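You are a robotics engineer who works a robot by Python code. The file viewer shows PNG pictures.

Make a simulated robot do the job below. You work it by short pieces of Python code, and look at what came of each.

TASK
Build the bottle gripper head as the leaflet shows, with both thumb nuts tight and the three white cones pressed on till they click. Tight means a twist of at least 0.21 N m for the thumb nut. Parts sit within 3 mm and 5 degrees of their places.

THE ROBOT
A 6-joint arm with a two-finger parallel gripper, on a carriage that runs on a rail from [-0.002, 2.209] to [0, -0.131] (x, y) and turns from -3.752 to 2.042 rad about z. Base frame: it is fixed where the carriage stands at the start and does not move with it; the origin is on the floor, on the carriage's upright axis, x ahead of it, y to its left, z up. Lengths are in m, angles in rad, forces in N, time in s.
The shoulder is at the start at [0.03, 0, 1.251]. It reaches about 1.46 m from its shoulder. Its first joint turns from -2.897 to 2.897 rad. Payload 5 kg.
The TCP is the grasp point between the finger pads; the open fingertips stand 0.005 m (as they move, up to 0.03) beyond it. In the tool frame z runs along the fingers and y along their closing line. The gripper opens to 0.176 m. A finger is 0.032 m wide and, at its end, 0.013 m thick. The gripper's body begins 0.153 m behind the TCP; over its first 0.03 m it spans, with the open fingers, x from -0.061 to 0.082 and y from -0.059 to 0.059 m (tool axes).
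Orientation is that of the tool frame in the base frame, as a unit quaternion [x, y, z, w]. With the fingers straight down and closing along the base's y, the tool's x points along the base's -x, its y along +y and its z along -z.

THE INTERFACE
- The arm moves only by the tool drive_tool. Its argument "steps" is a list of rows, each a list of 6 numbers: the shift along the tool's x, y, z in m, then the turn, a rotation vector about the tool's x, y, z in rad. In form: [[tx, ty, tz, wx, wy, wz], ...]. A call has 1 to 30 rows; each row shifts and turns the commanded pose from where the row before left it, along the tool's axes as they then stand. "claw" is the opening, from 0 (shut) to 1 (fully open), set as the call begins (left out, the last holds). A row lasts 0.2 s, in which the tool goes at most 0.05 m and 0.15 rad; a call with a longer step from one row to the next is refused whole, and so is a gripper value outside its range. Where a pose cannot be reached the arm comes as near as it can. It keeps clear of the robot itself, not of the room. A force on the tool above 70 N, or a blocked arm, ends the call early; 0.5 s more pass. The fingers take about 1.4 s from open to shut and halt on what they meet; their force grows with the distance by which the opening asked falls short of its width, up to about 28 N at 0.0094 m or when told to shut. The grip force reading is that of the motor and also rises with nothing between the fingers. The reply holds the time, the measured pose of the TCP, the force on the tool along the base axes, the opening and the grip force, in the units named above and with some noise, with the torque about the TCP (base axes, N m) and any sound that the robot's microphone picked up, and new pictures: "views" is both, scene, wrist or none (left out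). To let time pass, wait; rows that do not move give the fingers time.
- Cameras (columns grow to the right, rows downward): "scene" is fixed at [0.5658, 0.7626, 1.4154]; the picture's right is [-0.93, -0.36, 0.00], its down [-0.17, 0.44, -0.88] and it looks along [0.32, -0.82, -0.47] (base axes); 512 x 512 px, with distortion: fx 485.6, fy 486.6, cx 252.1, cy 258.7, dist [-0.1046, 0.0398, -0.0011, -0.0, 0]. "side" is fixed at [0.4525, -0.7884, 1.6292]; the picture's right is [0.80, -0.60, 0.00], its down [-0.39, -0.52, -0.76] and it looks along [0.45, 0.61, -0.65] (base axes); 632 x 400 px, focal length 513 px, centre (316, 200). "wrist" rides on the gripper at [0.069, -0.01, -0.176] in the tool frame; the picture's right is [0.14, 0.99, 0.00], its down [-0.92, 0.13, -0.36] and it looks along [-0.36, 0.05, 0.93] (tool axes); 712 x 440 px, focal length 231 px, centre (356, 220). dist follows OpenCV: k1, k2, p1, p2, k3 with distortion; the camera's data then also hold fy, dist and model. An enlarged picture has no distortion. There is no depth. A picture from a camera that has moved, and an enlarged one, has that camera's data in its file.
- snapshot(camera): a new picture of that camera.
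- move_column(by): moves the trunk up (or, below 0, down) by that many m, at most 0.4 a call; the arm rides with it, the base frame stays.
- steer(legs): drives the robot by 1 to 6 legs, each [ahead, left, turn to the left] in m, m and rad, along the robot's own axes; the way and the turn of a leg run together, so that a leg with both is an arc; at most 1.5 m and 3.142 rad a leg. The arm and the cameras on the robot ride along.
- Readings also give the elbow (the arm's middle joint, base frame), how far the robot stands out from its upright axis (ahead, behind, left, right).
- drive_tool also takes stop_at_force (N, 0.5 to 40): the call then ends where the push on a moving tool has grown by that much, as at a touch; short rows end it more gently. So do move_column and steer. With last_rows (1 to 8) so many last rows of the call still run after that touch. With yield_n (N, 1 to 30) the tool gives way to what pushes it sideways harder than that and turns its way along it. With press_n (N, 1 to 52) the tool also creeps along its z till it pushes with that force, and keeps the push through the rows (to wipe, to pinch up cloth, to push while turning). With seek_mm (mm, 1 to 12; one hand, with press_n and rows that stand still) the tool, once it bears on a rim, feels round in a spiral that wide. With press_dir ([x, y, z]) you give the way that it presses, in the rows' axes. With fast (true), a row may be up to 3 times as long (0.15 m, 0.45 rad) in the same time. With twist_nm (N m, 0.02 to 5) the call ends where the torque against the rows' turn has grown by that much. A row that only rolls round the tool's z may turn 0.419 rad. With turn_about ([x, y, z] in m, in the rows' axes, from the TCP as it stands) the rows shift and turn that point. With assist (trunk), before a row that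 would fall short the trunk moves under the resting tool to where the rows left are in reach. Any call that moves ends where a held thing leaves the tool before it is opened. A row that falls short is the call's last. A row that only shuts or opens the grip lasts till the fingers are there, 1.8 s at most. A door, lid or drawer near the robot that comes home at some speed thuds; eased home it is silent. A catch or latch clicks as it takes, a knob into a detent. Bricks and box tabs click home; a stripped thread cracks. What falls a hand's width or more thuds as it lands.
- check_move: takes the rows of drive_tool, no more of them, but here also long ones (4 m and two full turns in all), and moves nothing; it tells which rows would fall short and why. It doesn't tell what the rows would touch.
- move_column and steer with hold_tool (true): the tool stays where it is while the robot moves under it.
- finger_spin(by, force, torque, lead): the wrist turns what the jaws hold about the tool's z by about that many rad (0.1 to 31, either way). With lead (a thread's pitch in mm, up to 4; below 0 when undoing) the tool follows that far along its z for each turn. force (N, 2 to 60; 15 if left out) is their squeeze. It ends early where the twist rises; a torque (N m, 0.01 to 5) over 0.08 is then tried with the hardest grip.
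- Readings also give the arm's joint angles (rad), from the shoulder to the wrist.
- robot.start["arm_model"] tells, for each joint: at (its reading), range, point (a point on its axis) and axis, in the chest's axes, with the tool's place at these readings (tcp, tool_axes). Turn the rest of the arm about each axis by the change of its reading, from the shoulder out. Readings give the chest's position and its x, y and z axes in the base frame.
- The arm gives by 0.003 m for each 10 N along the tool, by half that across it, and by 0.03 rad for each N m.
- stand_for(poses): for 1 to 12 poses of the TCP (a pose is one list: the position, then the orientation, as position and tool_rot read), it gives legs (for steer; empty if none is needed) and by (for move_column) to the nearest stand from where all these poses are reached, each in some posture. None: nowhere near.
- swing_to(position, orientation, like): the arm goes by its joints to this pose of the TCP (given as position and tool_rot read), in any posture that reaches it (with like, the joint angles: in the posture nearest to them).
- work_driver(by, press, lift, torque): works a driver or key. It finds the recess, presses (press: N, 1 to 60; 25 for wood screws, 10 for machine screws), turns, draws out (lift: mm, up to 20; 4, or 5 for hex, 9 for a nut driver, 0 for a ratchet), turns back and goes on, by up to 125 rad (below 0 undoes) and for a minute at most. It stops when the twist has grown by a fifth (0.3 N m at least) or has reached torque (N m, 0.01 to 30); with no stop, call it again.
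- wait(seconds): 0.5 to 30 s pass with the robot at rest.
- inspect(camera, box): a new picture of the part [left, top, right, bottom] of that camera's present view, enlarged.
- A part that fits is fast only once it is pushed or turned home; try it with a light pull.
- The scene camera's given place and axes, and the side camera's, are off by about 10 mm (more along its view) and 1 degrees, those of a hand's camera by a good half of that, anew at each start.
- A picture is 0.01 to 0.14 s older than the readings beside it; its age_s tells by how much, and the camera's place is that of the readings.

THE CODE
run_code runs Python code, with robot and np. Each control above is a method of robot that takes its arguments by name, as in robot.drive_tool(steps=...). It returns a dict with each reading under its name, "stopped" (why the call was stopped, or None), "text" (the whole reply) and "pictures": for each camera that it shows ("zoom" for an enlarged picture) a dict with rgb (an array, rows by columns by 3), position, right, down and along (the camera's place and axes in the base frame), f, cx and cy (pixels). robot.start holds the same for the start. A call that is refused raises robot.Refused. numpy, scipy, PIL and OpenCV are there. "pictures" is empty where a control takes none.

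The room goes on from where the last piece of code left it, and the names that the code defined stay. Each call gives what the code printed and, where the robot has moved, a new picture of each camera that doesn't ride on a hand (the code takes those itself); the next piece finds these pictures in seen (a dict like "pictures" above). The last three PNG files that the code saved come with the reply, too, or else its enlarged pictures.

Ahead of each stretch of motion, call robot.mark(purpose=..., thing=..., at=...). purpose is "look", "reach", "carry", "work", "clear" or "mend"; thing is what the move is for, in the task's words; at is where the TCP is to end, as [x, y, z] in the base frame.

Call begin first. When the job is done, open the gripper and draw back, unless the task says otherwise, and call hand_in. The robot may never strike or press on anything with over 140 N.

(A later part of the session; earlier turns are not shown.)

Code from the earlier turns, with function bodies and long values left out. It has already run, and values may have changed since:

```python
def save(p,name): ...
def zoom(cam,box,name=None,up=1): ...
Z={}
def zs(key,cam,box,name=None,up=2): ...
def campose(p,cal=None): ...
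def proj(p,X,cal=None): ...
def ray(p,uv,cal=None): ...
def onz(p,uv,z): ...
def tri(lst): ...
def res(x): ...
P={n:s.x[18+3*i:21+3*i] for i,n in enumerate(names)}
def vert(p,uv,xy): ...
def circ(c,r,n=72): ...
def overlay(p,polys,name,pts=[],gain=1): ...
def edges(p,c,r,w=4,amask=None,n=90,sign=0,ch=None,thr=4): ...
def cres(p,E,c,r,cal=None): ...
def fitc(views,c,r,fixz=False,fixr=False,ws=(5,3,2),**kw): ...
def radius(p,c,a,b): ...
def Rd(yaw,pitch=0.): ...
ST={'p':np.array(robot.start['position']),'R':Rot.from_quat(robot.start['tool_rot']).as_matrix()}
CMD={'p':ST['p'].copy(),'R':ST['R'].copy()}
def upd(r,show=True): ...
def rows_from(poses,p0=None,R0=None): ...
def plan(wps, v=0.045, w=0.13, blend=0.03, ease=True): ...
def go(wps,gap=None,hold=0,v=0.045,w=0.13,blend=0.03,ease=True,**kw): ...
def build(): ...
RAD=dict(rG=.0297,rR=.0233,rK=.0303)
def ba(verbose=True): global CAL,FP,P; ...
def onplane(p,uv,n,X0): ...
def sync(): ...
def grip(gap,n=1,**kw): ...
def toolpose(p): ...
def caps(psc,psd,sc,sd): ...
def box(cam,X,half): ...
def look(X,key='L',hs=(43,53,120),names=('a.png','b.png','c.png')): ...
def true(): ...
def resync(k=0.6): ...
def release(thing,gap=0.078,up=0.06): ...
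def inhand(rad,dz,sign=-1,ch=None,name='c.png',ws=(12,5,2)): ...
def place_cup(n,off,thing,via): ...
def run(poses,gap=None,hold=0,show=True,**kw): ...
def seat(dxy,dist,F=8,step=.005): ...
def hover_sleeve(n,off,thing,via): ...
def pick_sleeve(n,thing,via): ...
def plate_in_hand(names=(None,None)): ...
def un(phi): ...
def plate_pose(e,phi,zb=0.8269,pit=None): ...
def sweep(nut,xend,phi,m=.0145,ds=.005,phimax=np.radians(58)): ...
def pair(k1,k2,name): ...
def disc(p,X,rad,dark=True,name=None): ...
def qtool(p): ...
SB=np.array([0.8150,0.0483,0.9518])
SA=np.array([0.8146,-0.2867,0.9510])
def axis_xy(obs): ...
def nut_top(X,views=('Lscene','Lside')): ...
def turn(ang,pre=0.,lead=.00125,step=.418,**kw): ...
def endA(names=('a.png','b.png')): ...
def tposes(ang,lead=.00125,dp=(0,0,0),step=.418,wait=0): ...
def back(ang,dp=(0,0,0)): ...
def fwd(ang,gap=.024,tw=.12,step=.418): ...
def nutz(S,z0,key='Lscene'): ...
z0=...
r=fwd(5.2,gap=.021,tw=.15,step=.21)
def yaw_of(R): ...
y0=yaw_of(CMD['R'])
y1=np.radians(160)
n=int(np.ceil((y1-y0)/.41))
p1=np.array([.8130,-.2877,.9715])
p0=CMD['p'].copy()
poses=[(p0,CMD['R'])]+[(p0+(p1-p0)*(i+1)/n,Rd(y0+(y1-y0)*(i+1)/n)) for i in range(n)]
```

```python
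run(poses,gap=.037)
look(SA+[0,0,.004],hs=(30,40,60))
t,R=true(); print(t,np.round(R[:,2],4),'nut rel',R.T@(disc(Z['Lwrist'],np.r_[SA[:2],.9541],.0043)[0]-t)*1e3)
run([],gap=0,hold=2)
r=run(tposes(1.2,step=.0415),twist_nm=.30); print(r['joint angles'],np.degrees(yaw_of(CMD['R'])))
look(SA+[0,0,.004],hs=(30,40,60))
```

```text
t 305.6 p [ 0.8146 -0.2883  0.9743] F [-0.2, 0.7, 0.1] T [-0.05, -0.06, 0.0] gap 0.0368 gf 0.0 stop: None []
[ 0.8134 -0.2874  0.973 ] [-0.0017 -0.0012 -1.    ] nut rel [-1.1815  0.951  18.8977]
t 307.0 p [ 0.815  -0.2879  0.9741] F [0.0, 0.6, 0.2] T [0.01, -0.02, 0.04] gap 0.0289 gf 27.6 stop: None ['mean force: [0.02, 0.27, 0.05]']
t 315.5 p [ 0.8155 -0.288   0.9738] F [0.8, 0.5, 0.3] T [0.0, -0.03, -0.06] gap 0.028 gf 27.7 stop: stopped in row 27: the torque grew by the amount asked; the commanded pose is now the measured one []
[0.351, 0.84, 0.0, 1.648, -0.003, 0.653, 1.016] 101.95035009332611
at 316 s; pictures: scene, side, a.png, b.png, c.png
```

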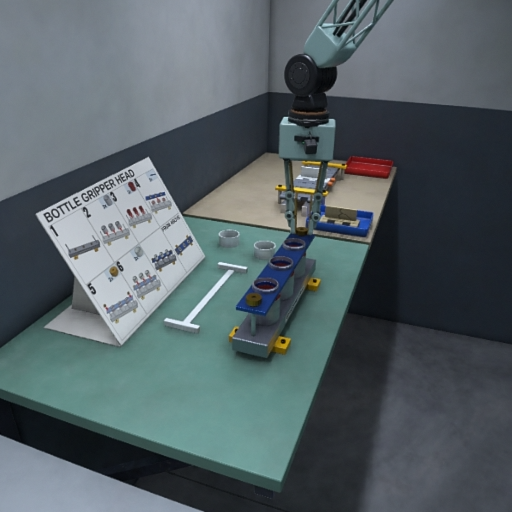

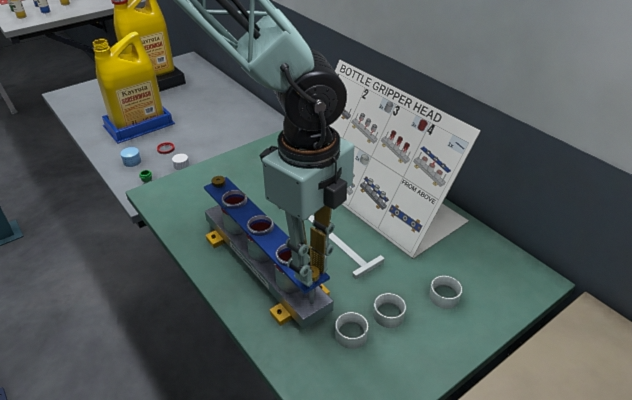

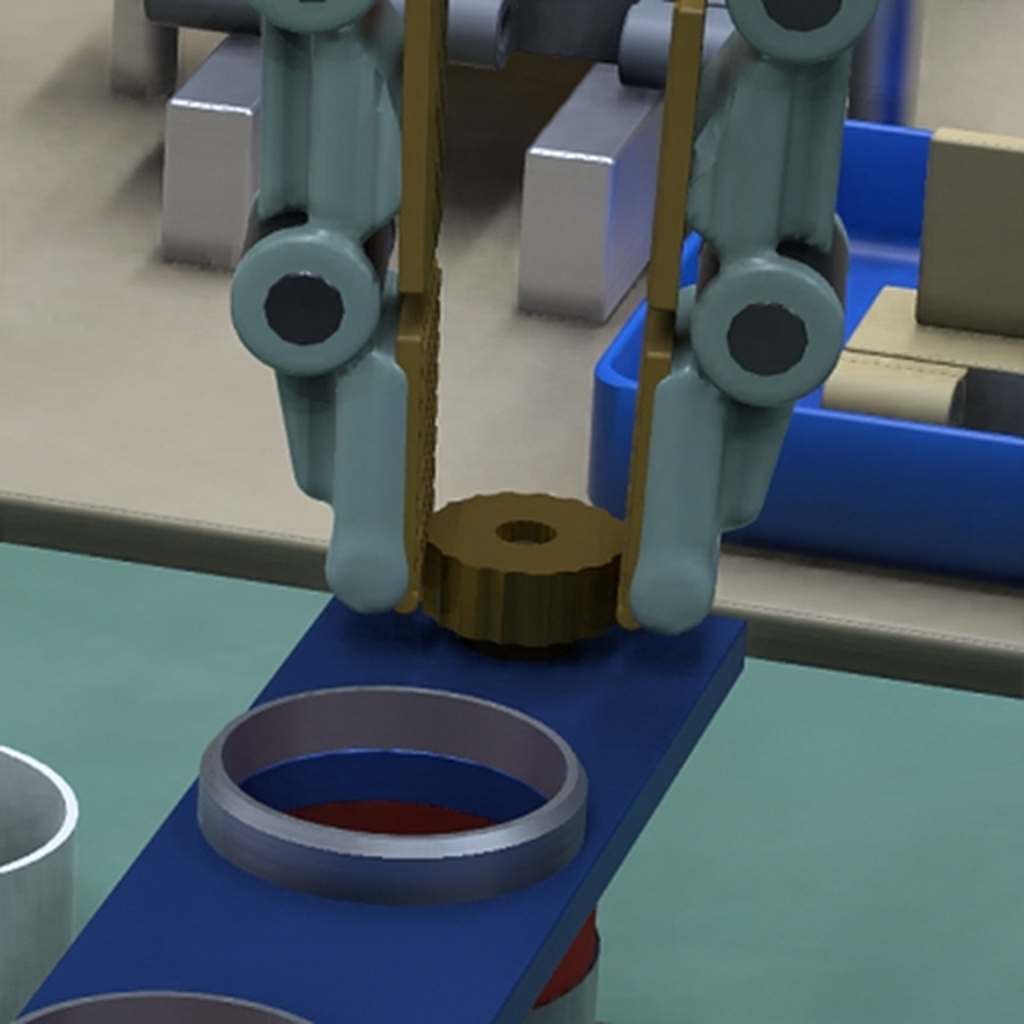

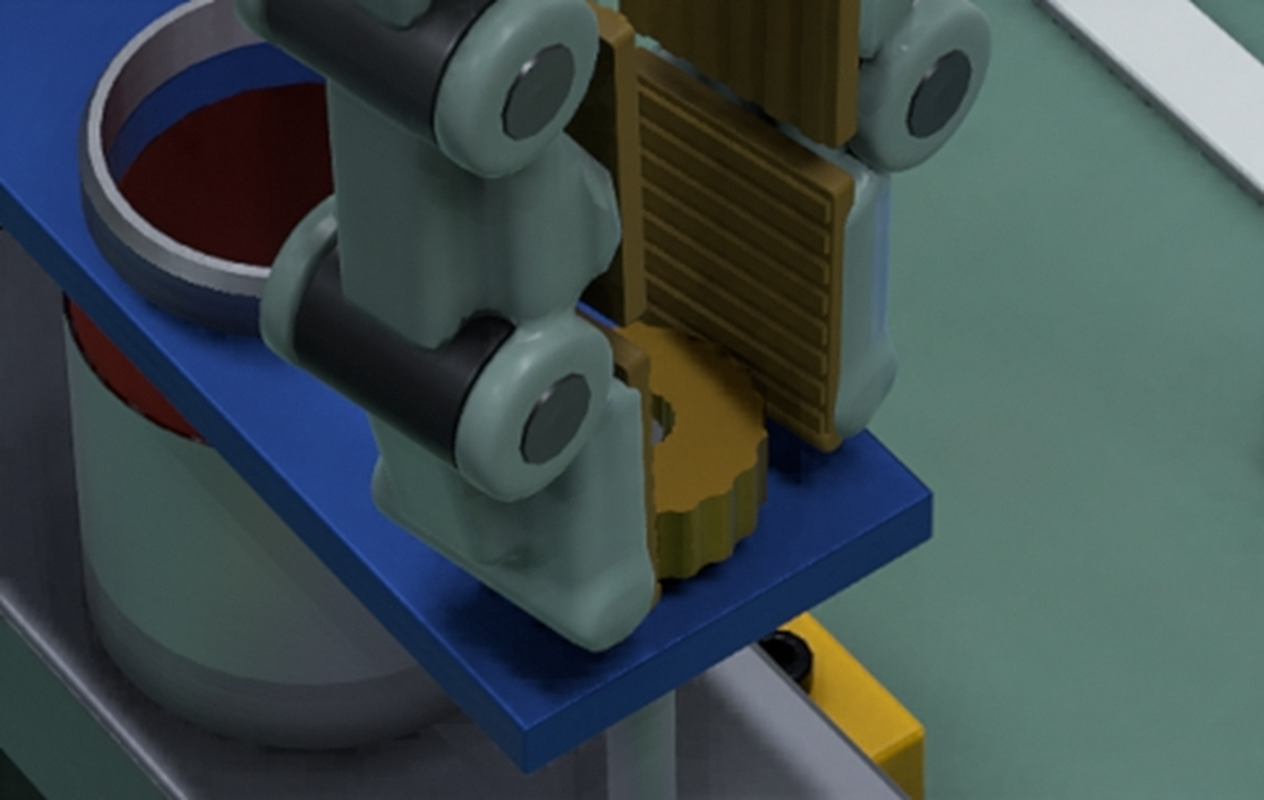

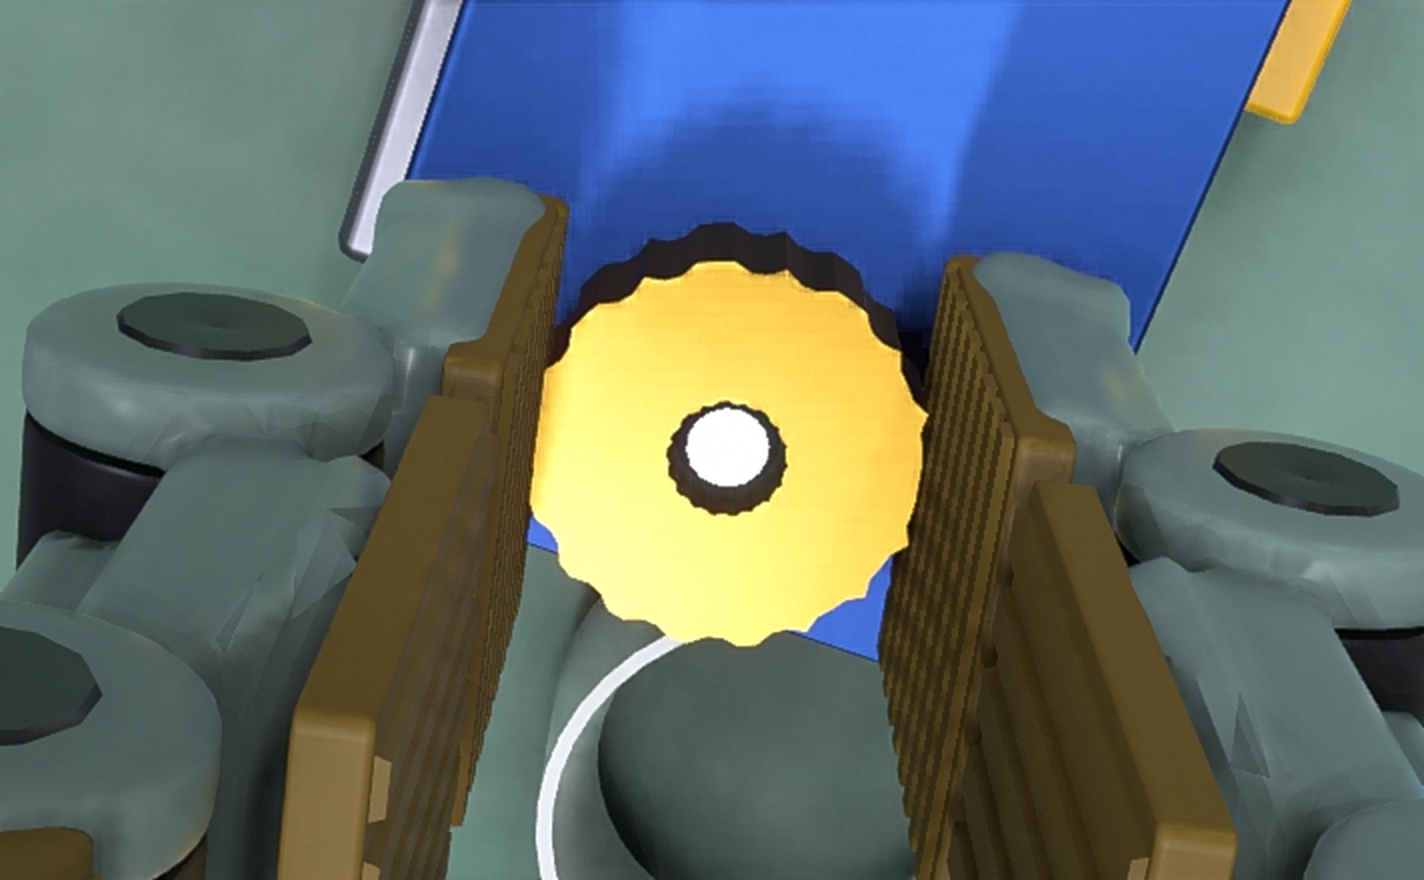

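```python
CMD['p']=(CMD['p']+ST['p'])/2; print(CMD['p'],np.round(CMD['R'][:,2],4),np.round(ST['R'][:,2],4))
robot.mark(purpose='clear',thing='second thumb nut',at=[SA[0],SA[1],1.0])
run([],gap=.041,hold=1)
c=CMD['p'].copy(); R1=Rd(yaw_of(CMD['R']))
robot.mark(purpose='reach',thing='first thumb nut',at=[SB[0],SB[1],0.9735])
R170=Rd(np.radians(170))
go([(np.r_[c[:2],1.005],R1),(np.array([SB[0]-.001,SB[1]-.0005,1.005]),R170),(np.array([SB[0]-.001,SB[1]-.0005,0.986]),R170)],hold=1,blend=.02)
look(SB+[0,0,.004],hs=(30,40,60))
t,R=true(); print(t,ST['r']['joint angles'],np.round(R[:,2],4),'nut rel',R.T@(disc(Z['Lwrist'],np.r_[SB[:2],.9552],.0043)[0]-t)*1e3, disc(Z['Lwrist'],np.r_[SB[:2],.9552],.0043))
```

```text
[ 0.8151 -0.2876  0.9737] [ 0.0008 -0.0028 -1.    ] [ 0.0016 -0.0013 -1.    ]
t 316.1 p [ 0.8155 -0.288   0.9737] F [-0.3, 0.1, -0.1] T [-0.01, -0.01, 0.02] gap 0.0418 gf 0.1 stop: None ['mean force: [0.09, -0.04, 0.29]']
t 319.1 p [0.8135 0.0486 0.985 ] F [-0.4, 0.5, 0.4] T [-0.02, -0.02, -0.01] gap 0.0418 gf 0.0 stop: None []
[0.8122 0.0485 0.9832] [-0.061, 0.775, 0.0, 1.778, 0.0, 0.588, 0.232] [-0.0013 -0.0014 -1.    ] nut rel [-1.165   1.168  28.0073] (array([0.8135, 0.0494, 0.9552]), np.float64(0.004311111577895168), np.float64(0.054398865653222925), [88])
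at 319 s; pictures: scene, side, a.png, b.png, c.png
```

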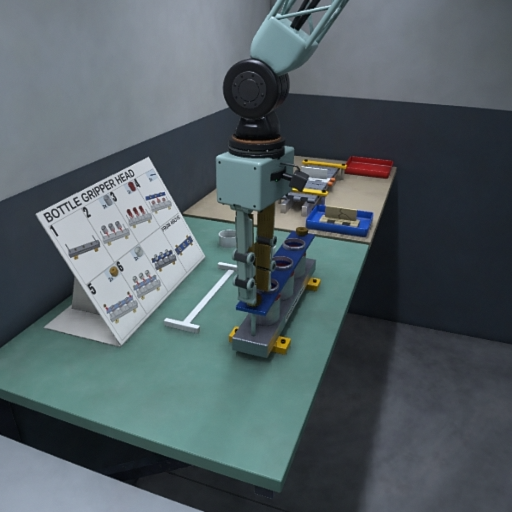

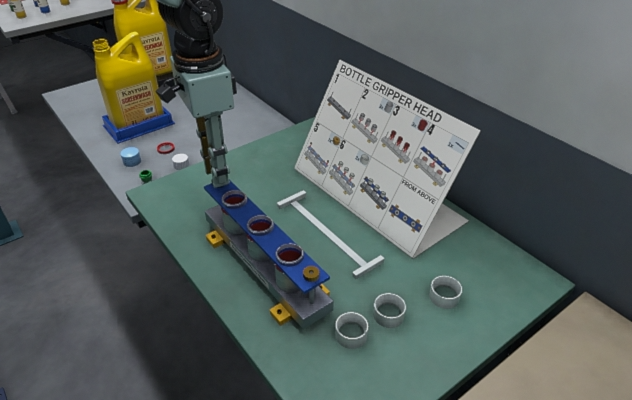

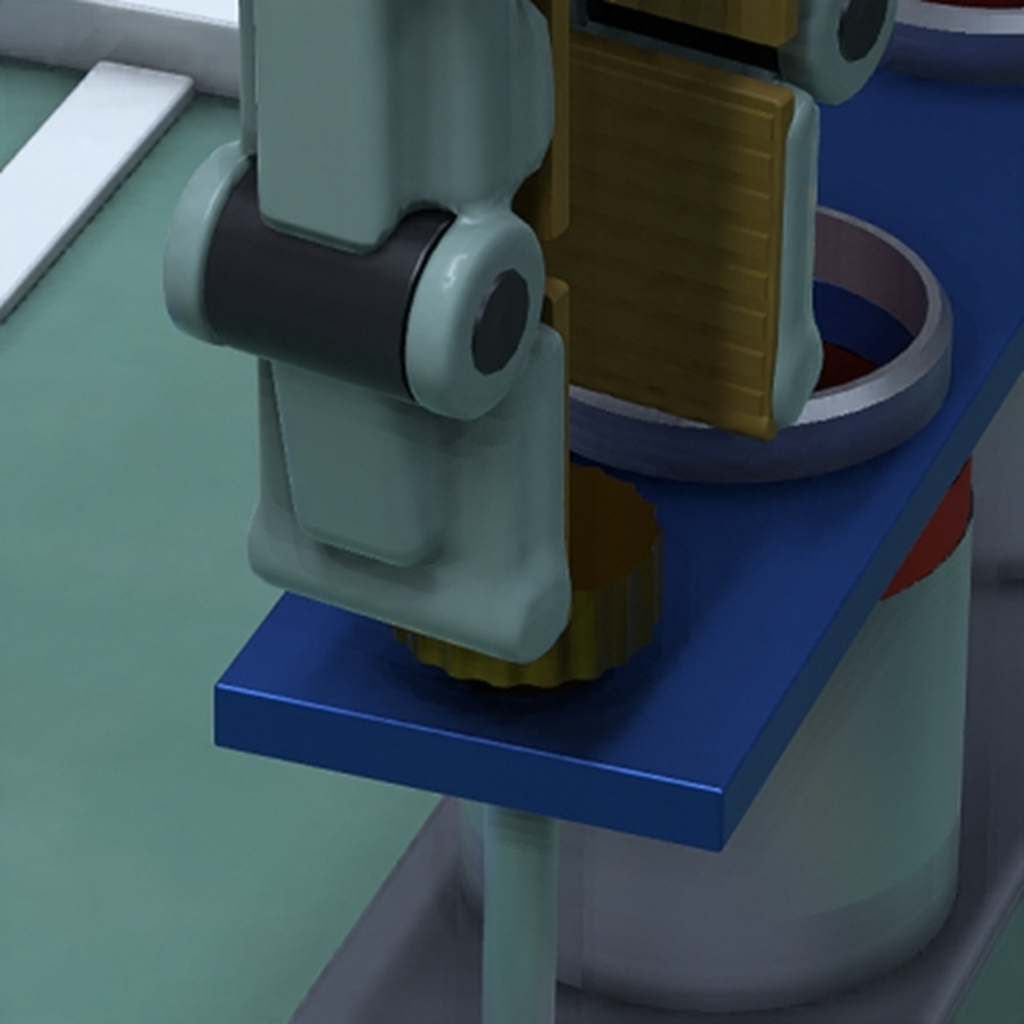

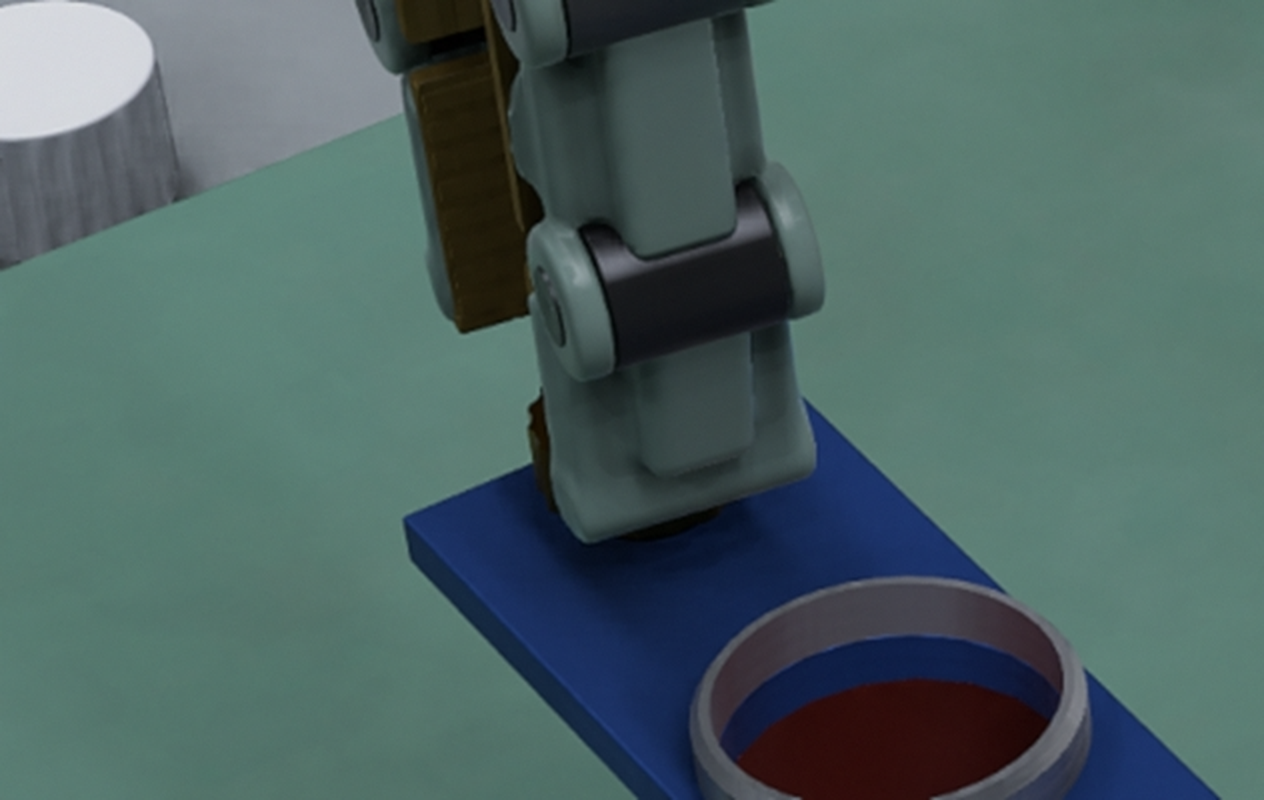

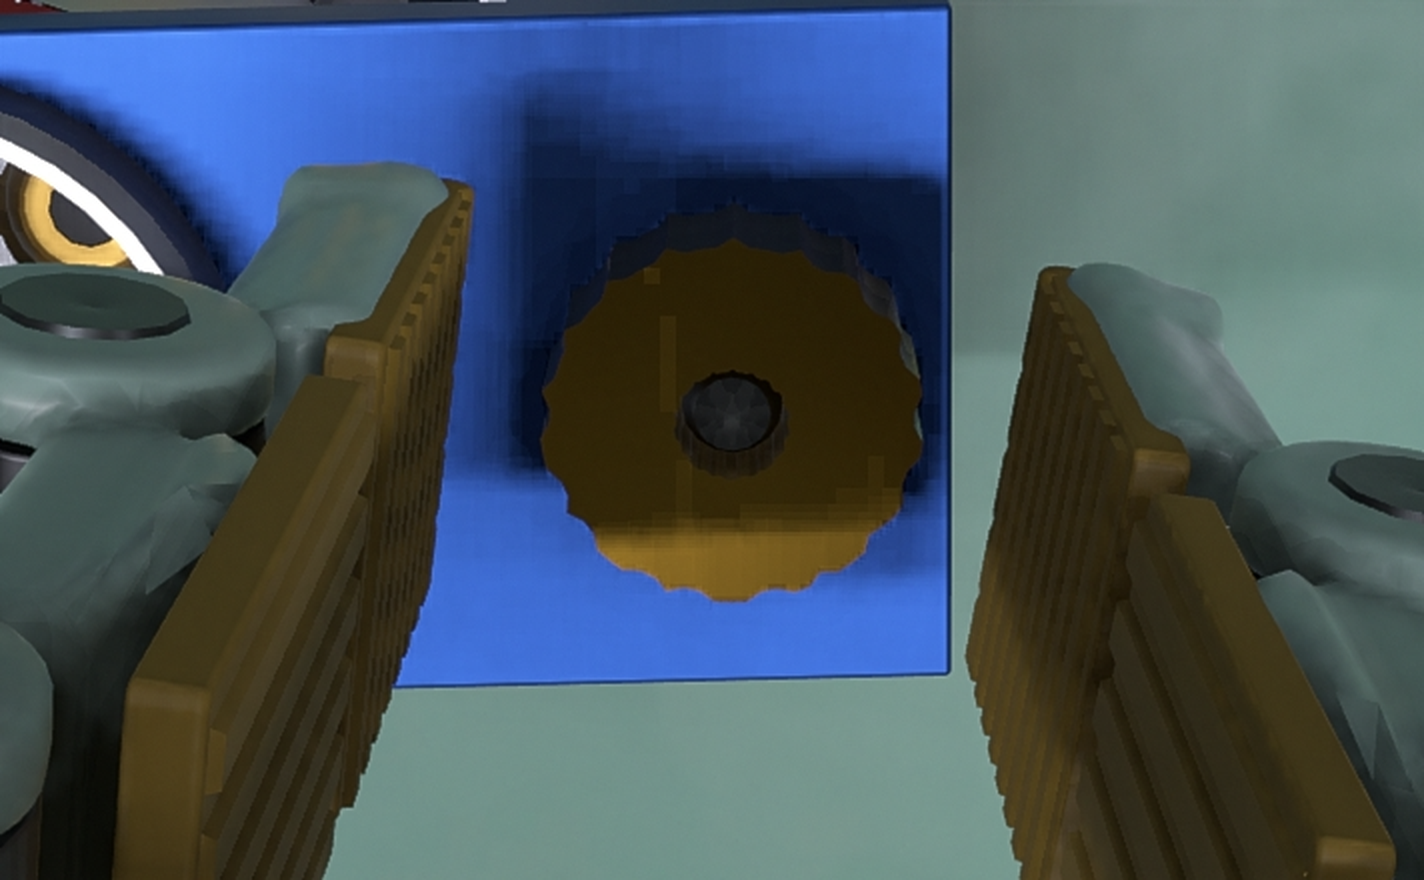

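```python
go([CMD['p']+[.0005,.0003,-.0115]],v=.02)
run([],gap=0,hold=2)
robot.mark(purpose='work',thing='first thumb nut',at=[SB[0],SB[1],0.9735])
r=run(tposes(1.45,step=.0501),twist_nm=.32); print(r['joint angles'],np.degrees(yaw_of(CMD['R'])))
look(SB+[0,0,.004],hs=(30,40,0)); zs('pl','scene',box('scene',np.array([.8146,-.12,.93]),90),'c.png');
```

```text
t 319.8 p [0.8139 0.0472 0.974 ] F [0.3, 0.1, 0.3] T [0.05, -0.05, 0.01] gap 0.0418 gf 0.1 stop: None []
t 320.5 p [0.8141 0.0472 0.9742] F [1.0, 0.8, -0.9] T [-0.01, 0.0, 0.0] gap 0.0289 gf 27.6 stop: None ['mean force: [-0.04, 0.14, -0.15]']
t 322.3 p [0.8141 0.0475 0.9741] F [0.7, 0.9, -0.5] T [-0.04, 0.0, -0.01] gap 0.0285 gf 27.5 stop: stopped in row 7: the torque grew by the amount asked; the commanded pose is now the measured one []
[-0.061, 0.789, 0.0, 1.78, 0.005, 0.572, 0.487] 155.30602600391302
at 322 s; pictures: scene, side, a.png, b.png, c.png
```

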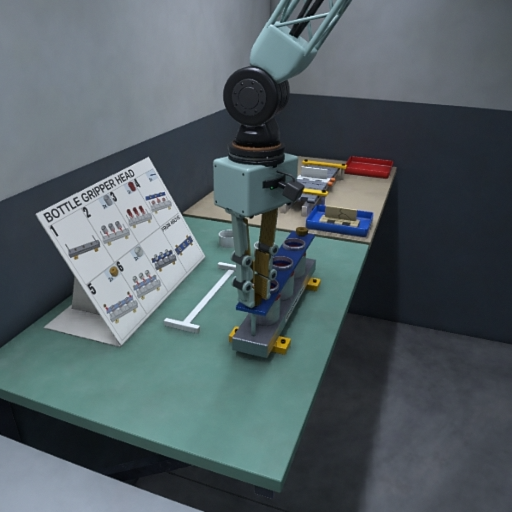

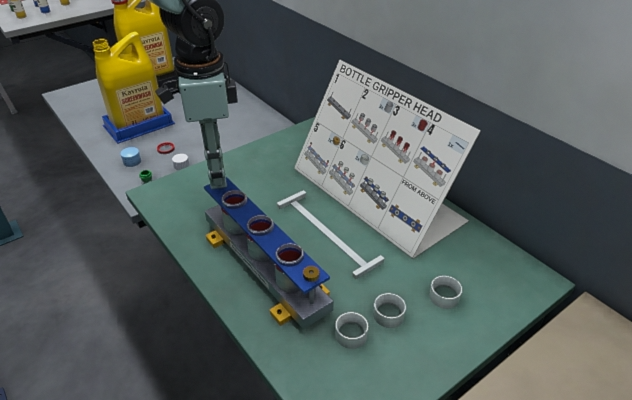

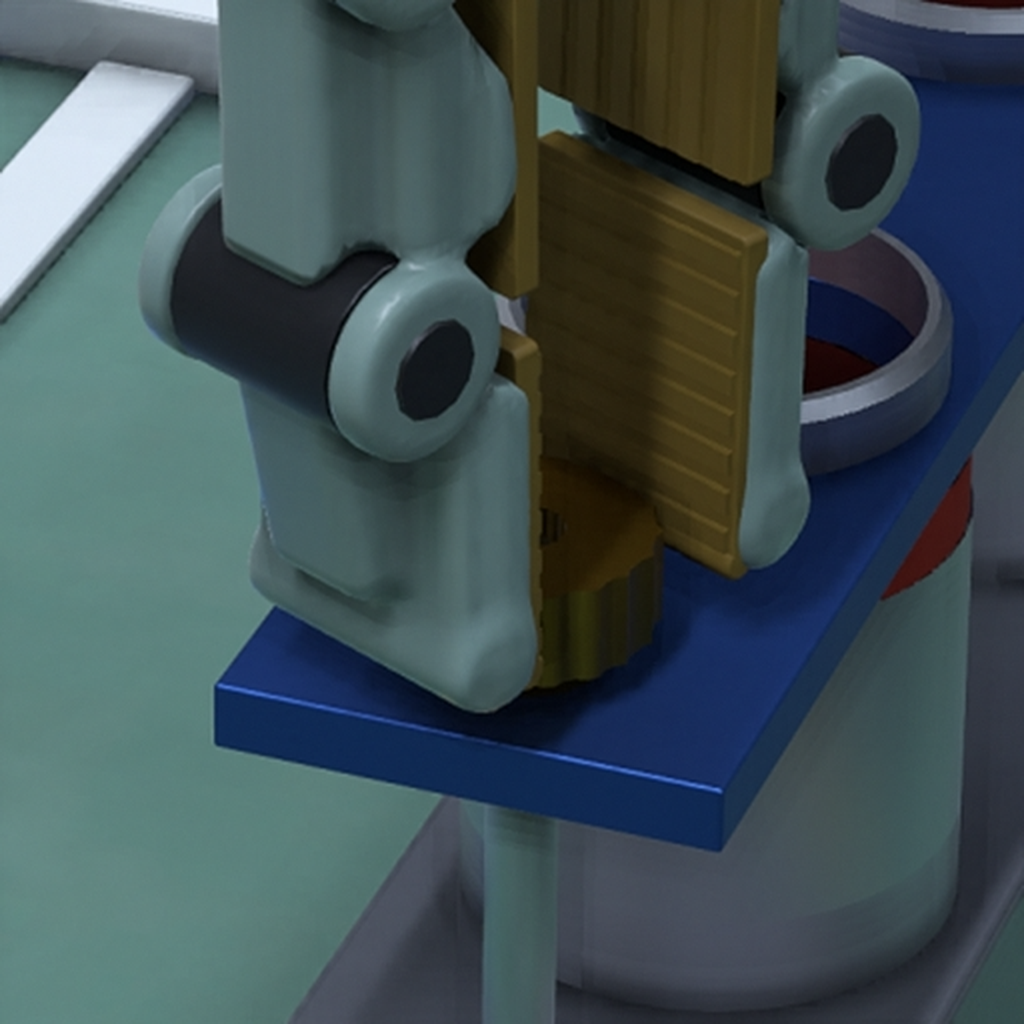

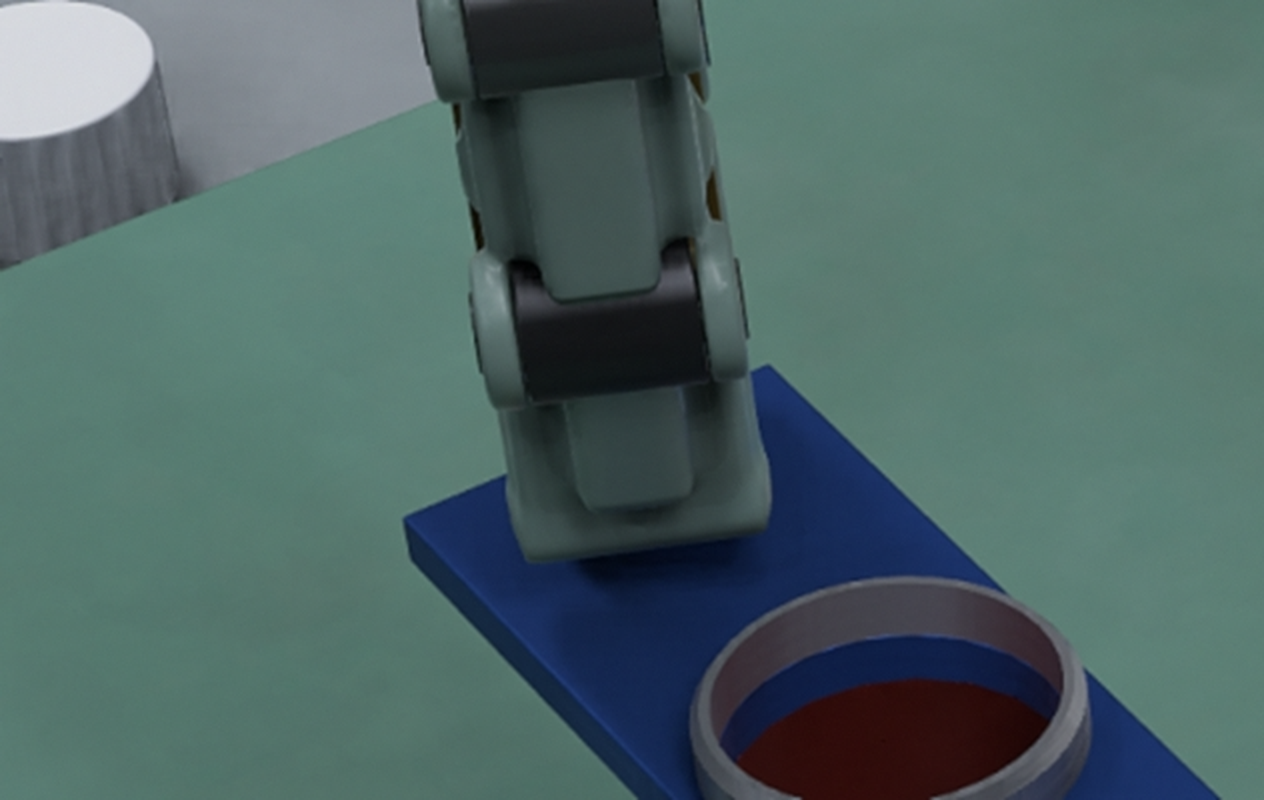

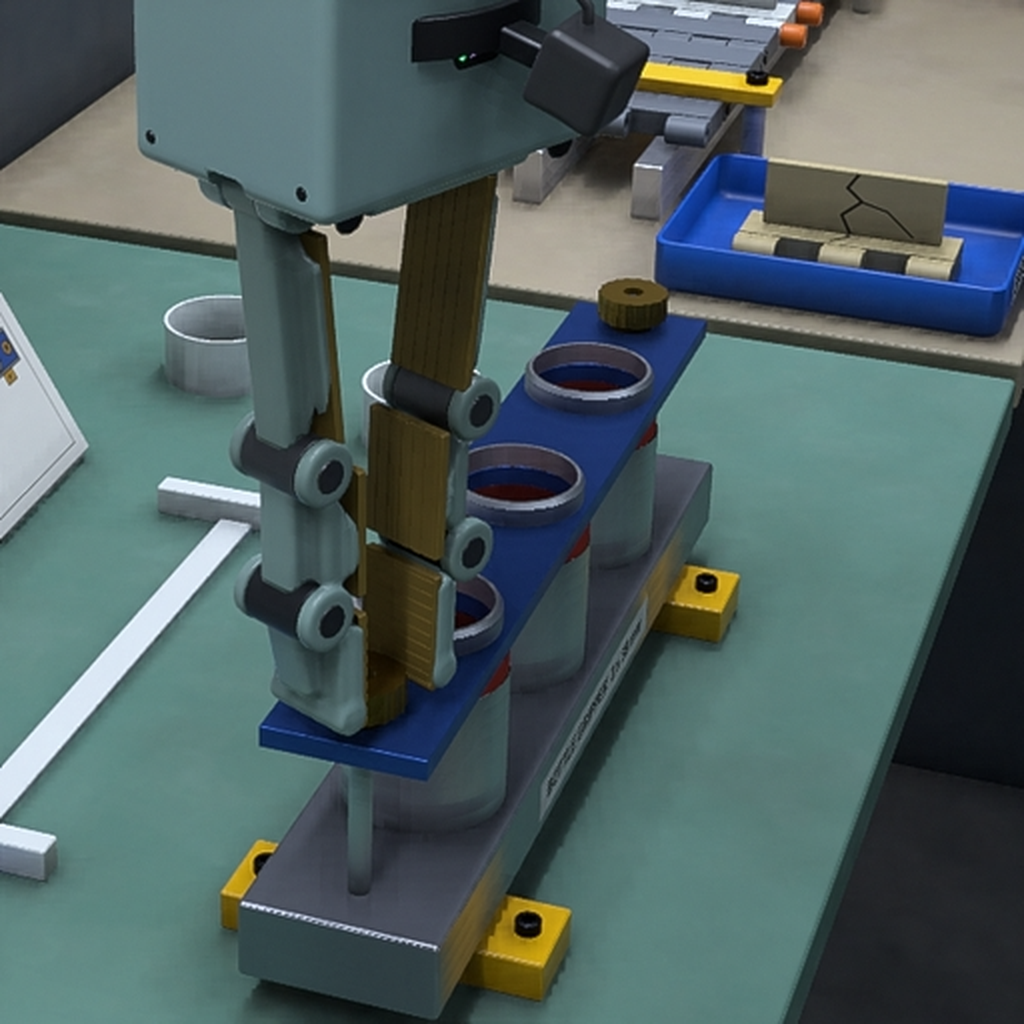

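```python
CMD['p']=(CMD['p']+ST['p'])/2
look(SB+[0,0,.004],hs=(0,0,60),names=('x.png','x.png','a.png'))
r=run(tposes(.2,step=.0501),hold=1); print(r['text'])
look(SB+[0,0,.004],hs=(0,0,60),names=('x.png','x.png','b.png'))
```

```text
t 323.4 p [0.8141 0.0477 0.974 ] F [0.2, -0.3, 0.6] T [0.01, 0.0, 0.15] gap 0.0288 gf 27.2 stop: None []
time_s: 323.4
position: [0.8141, 0.0477, 0.974]
tool_rot: [0.308, 0.951, 0.0, -0.001]
ft_force: [0.2, -0.3, 0.6]
ft_torque: [0.01, 0.0, 0.15]
finger_gap: 0.0288
finger_force: 27.2
joint angles: [-0.061, 0.789, 0.0, 1.78, 0.003, 0.572, 0.684]
elbow: [0.5221, 0.0282, 1.6756]
joints allow a turn about the tool's z of: [2.269, -3.665]
trunk travel left (down, up): [-0.218, 0.132]
robot x, y, heading: [-0.0004, -0.0018, 0.001]
stands out: [0.881, 0.247, 2.439, 0.361]
chest position: [-0.0004, 0.0001, 1.2518]
chest axes: [[1.0, 0.0, 0.0], [0.0, 1.0, 0.0], [0.0, 0.0, 1.0]]
at 323 s; pictures: scene, side, a.png, b.png
```

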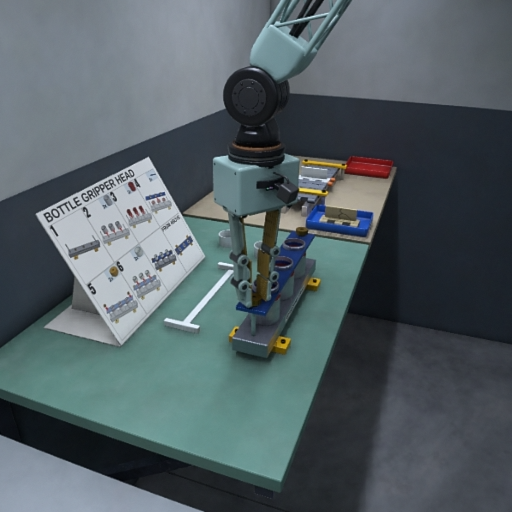

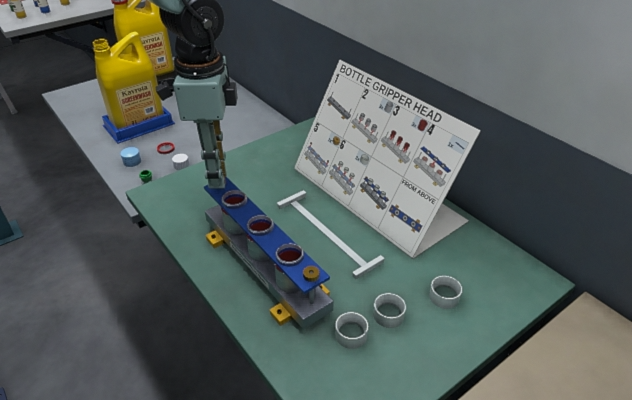

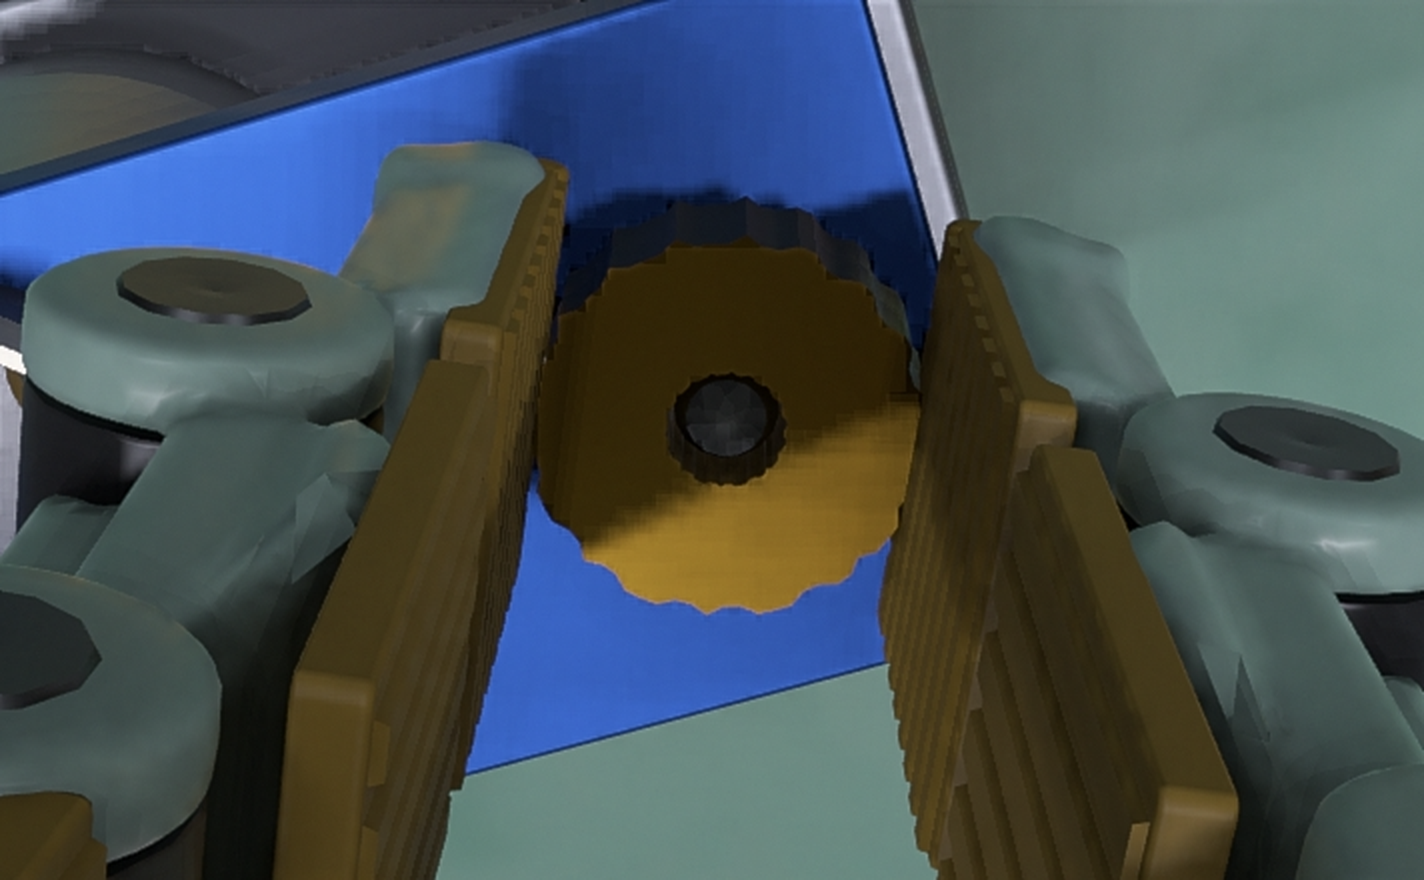

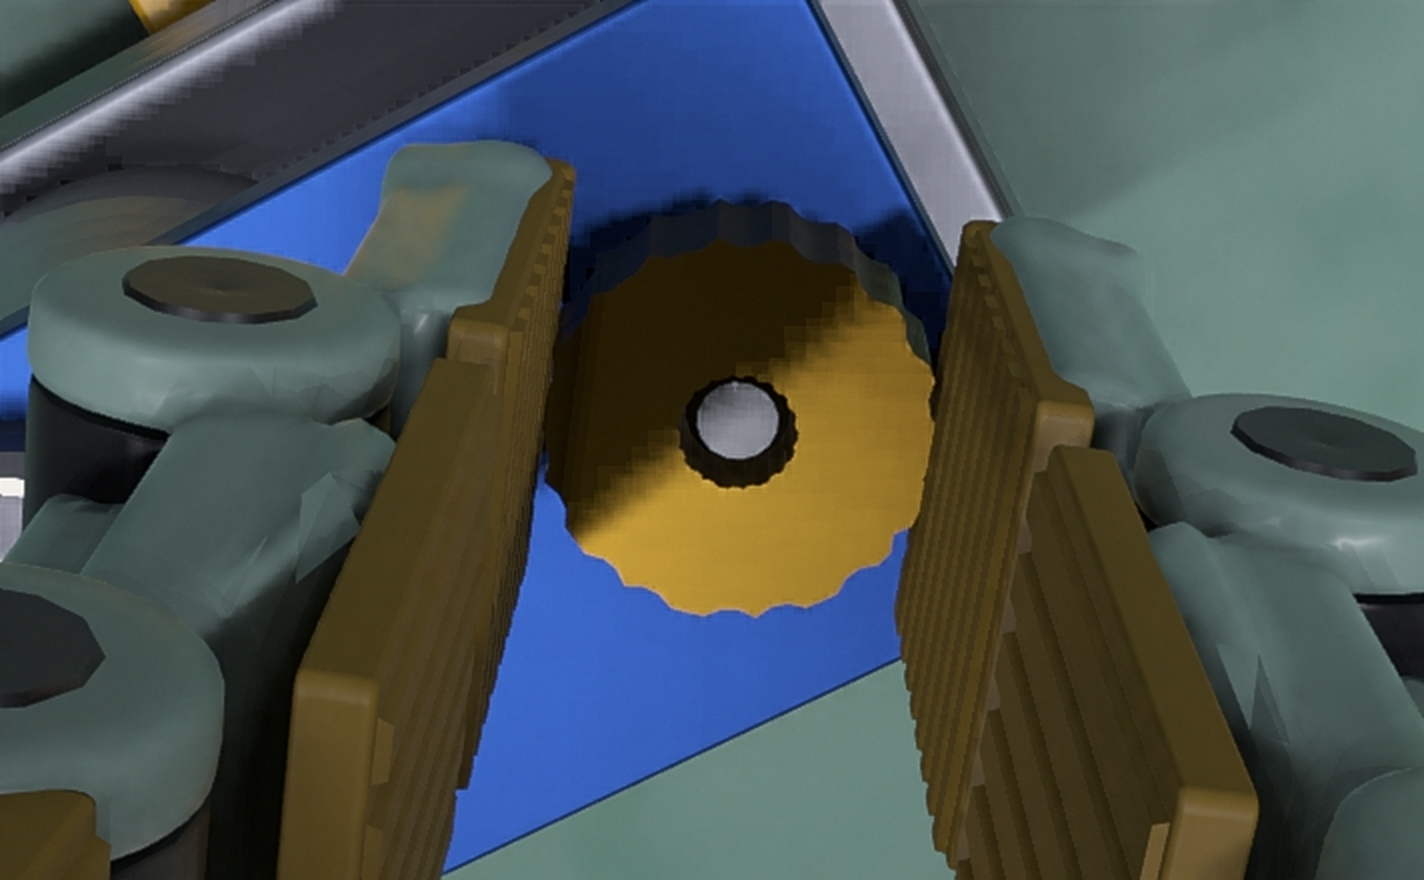

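```python
robot.mark(purpose='clear',thing='first thumb nut',at=[SB[0],SB[1],1.0])
run([],gap=.041,hold=1)
c=CMD['p'].copy(); R135=Rd(np.radians(135)); K=P['K1']
go([(np.r_[c[:2],1.0],Rd(yaw_of(CMD['R'])))])
robot.mark(purpose='reach',thing='first white cone',at=[K[0],K[1],0.8555])
go([(np.array([K[0]-.002,K[1]+.01,1.0]),R135),(np.array([K[0]-.0007,K[1],0.93]),R135),(np.array([K[0]-.0007,K[1],0.888]),R135)],gap=.078,hold=1)
t,R=true(); p=zs('H','wrist',box('wrist',K,110),'c.png')
f=fitc([p],K,RAD['rK'],fixz=True,ws=(12,5,2),sign=-1); print(f,t,R.T@(f[0]-t)*1e3)
COL={}
for k in ('N1','N2','N3'):
    X=np.r_[P[k][:2],.947]; vs=[zs(k+c_,c_,box(c_,X,h)) for c_,h in (('scene',30),('side',36))]
    COL[k]=fitc(vs,X,.0233,fixr=False,ws=(6,4,2),sign=1); print(k,COL[k])
look(np.array([.8147,-.12,.94]),hs=(80,100,0))
```

```text
t 324.2 p [0.814  0.0477 0.974 ] F [0.3, 0.5, -0.3] T [0.01, 0.01, 0.0] gap 0.0413 gf 0.1 stop: None ['mean force: [-0.12, 0.26, -0.15]']
t 325.0 p [0.8132 0.0487 0.9999] F [-0.5, -0.5, 0.9] T [0.02, -0.07, -0.04] gap 0.0413 gf 0.1 stop: None []
t 328.4 p [ 0.847  -0.3622  0.8884] F [0.6, 0.7, -0.4] T [-0.02, -0.04, 0.0] gap 0.0781 gf 0.0 stop: None []
(array([ 0.8494, -0.364 ,  0.8528]), np.float64(0.030052126084917585), np.float64(0.02692512280354914), [89]) [ 0.8462 -0.3636  0.8887] [-2.6635  2.0362 35.8997]
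N1 (array([ 0.8147, -0.2202,  0.9473]), np.float64(0.02325766988463015), np.float64(0.10562430189855858), [90, 90])
N2 (array([ 0.8147, -0.1188,  0.9478]), np.float64(0.023270067016743546), np.float64(0.06616305483766148), [90, 90])
N3 (array([ 0.8148, -0.0176,  0.9482]), np.float64(0.023279035325337635), np.float64(0.07379589112735396), [90, 90])
at 328 s; pictures: scene, side, c.png, a.png, b.png
```

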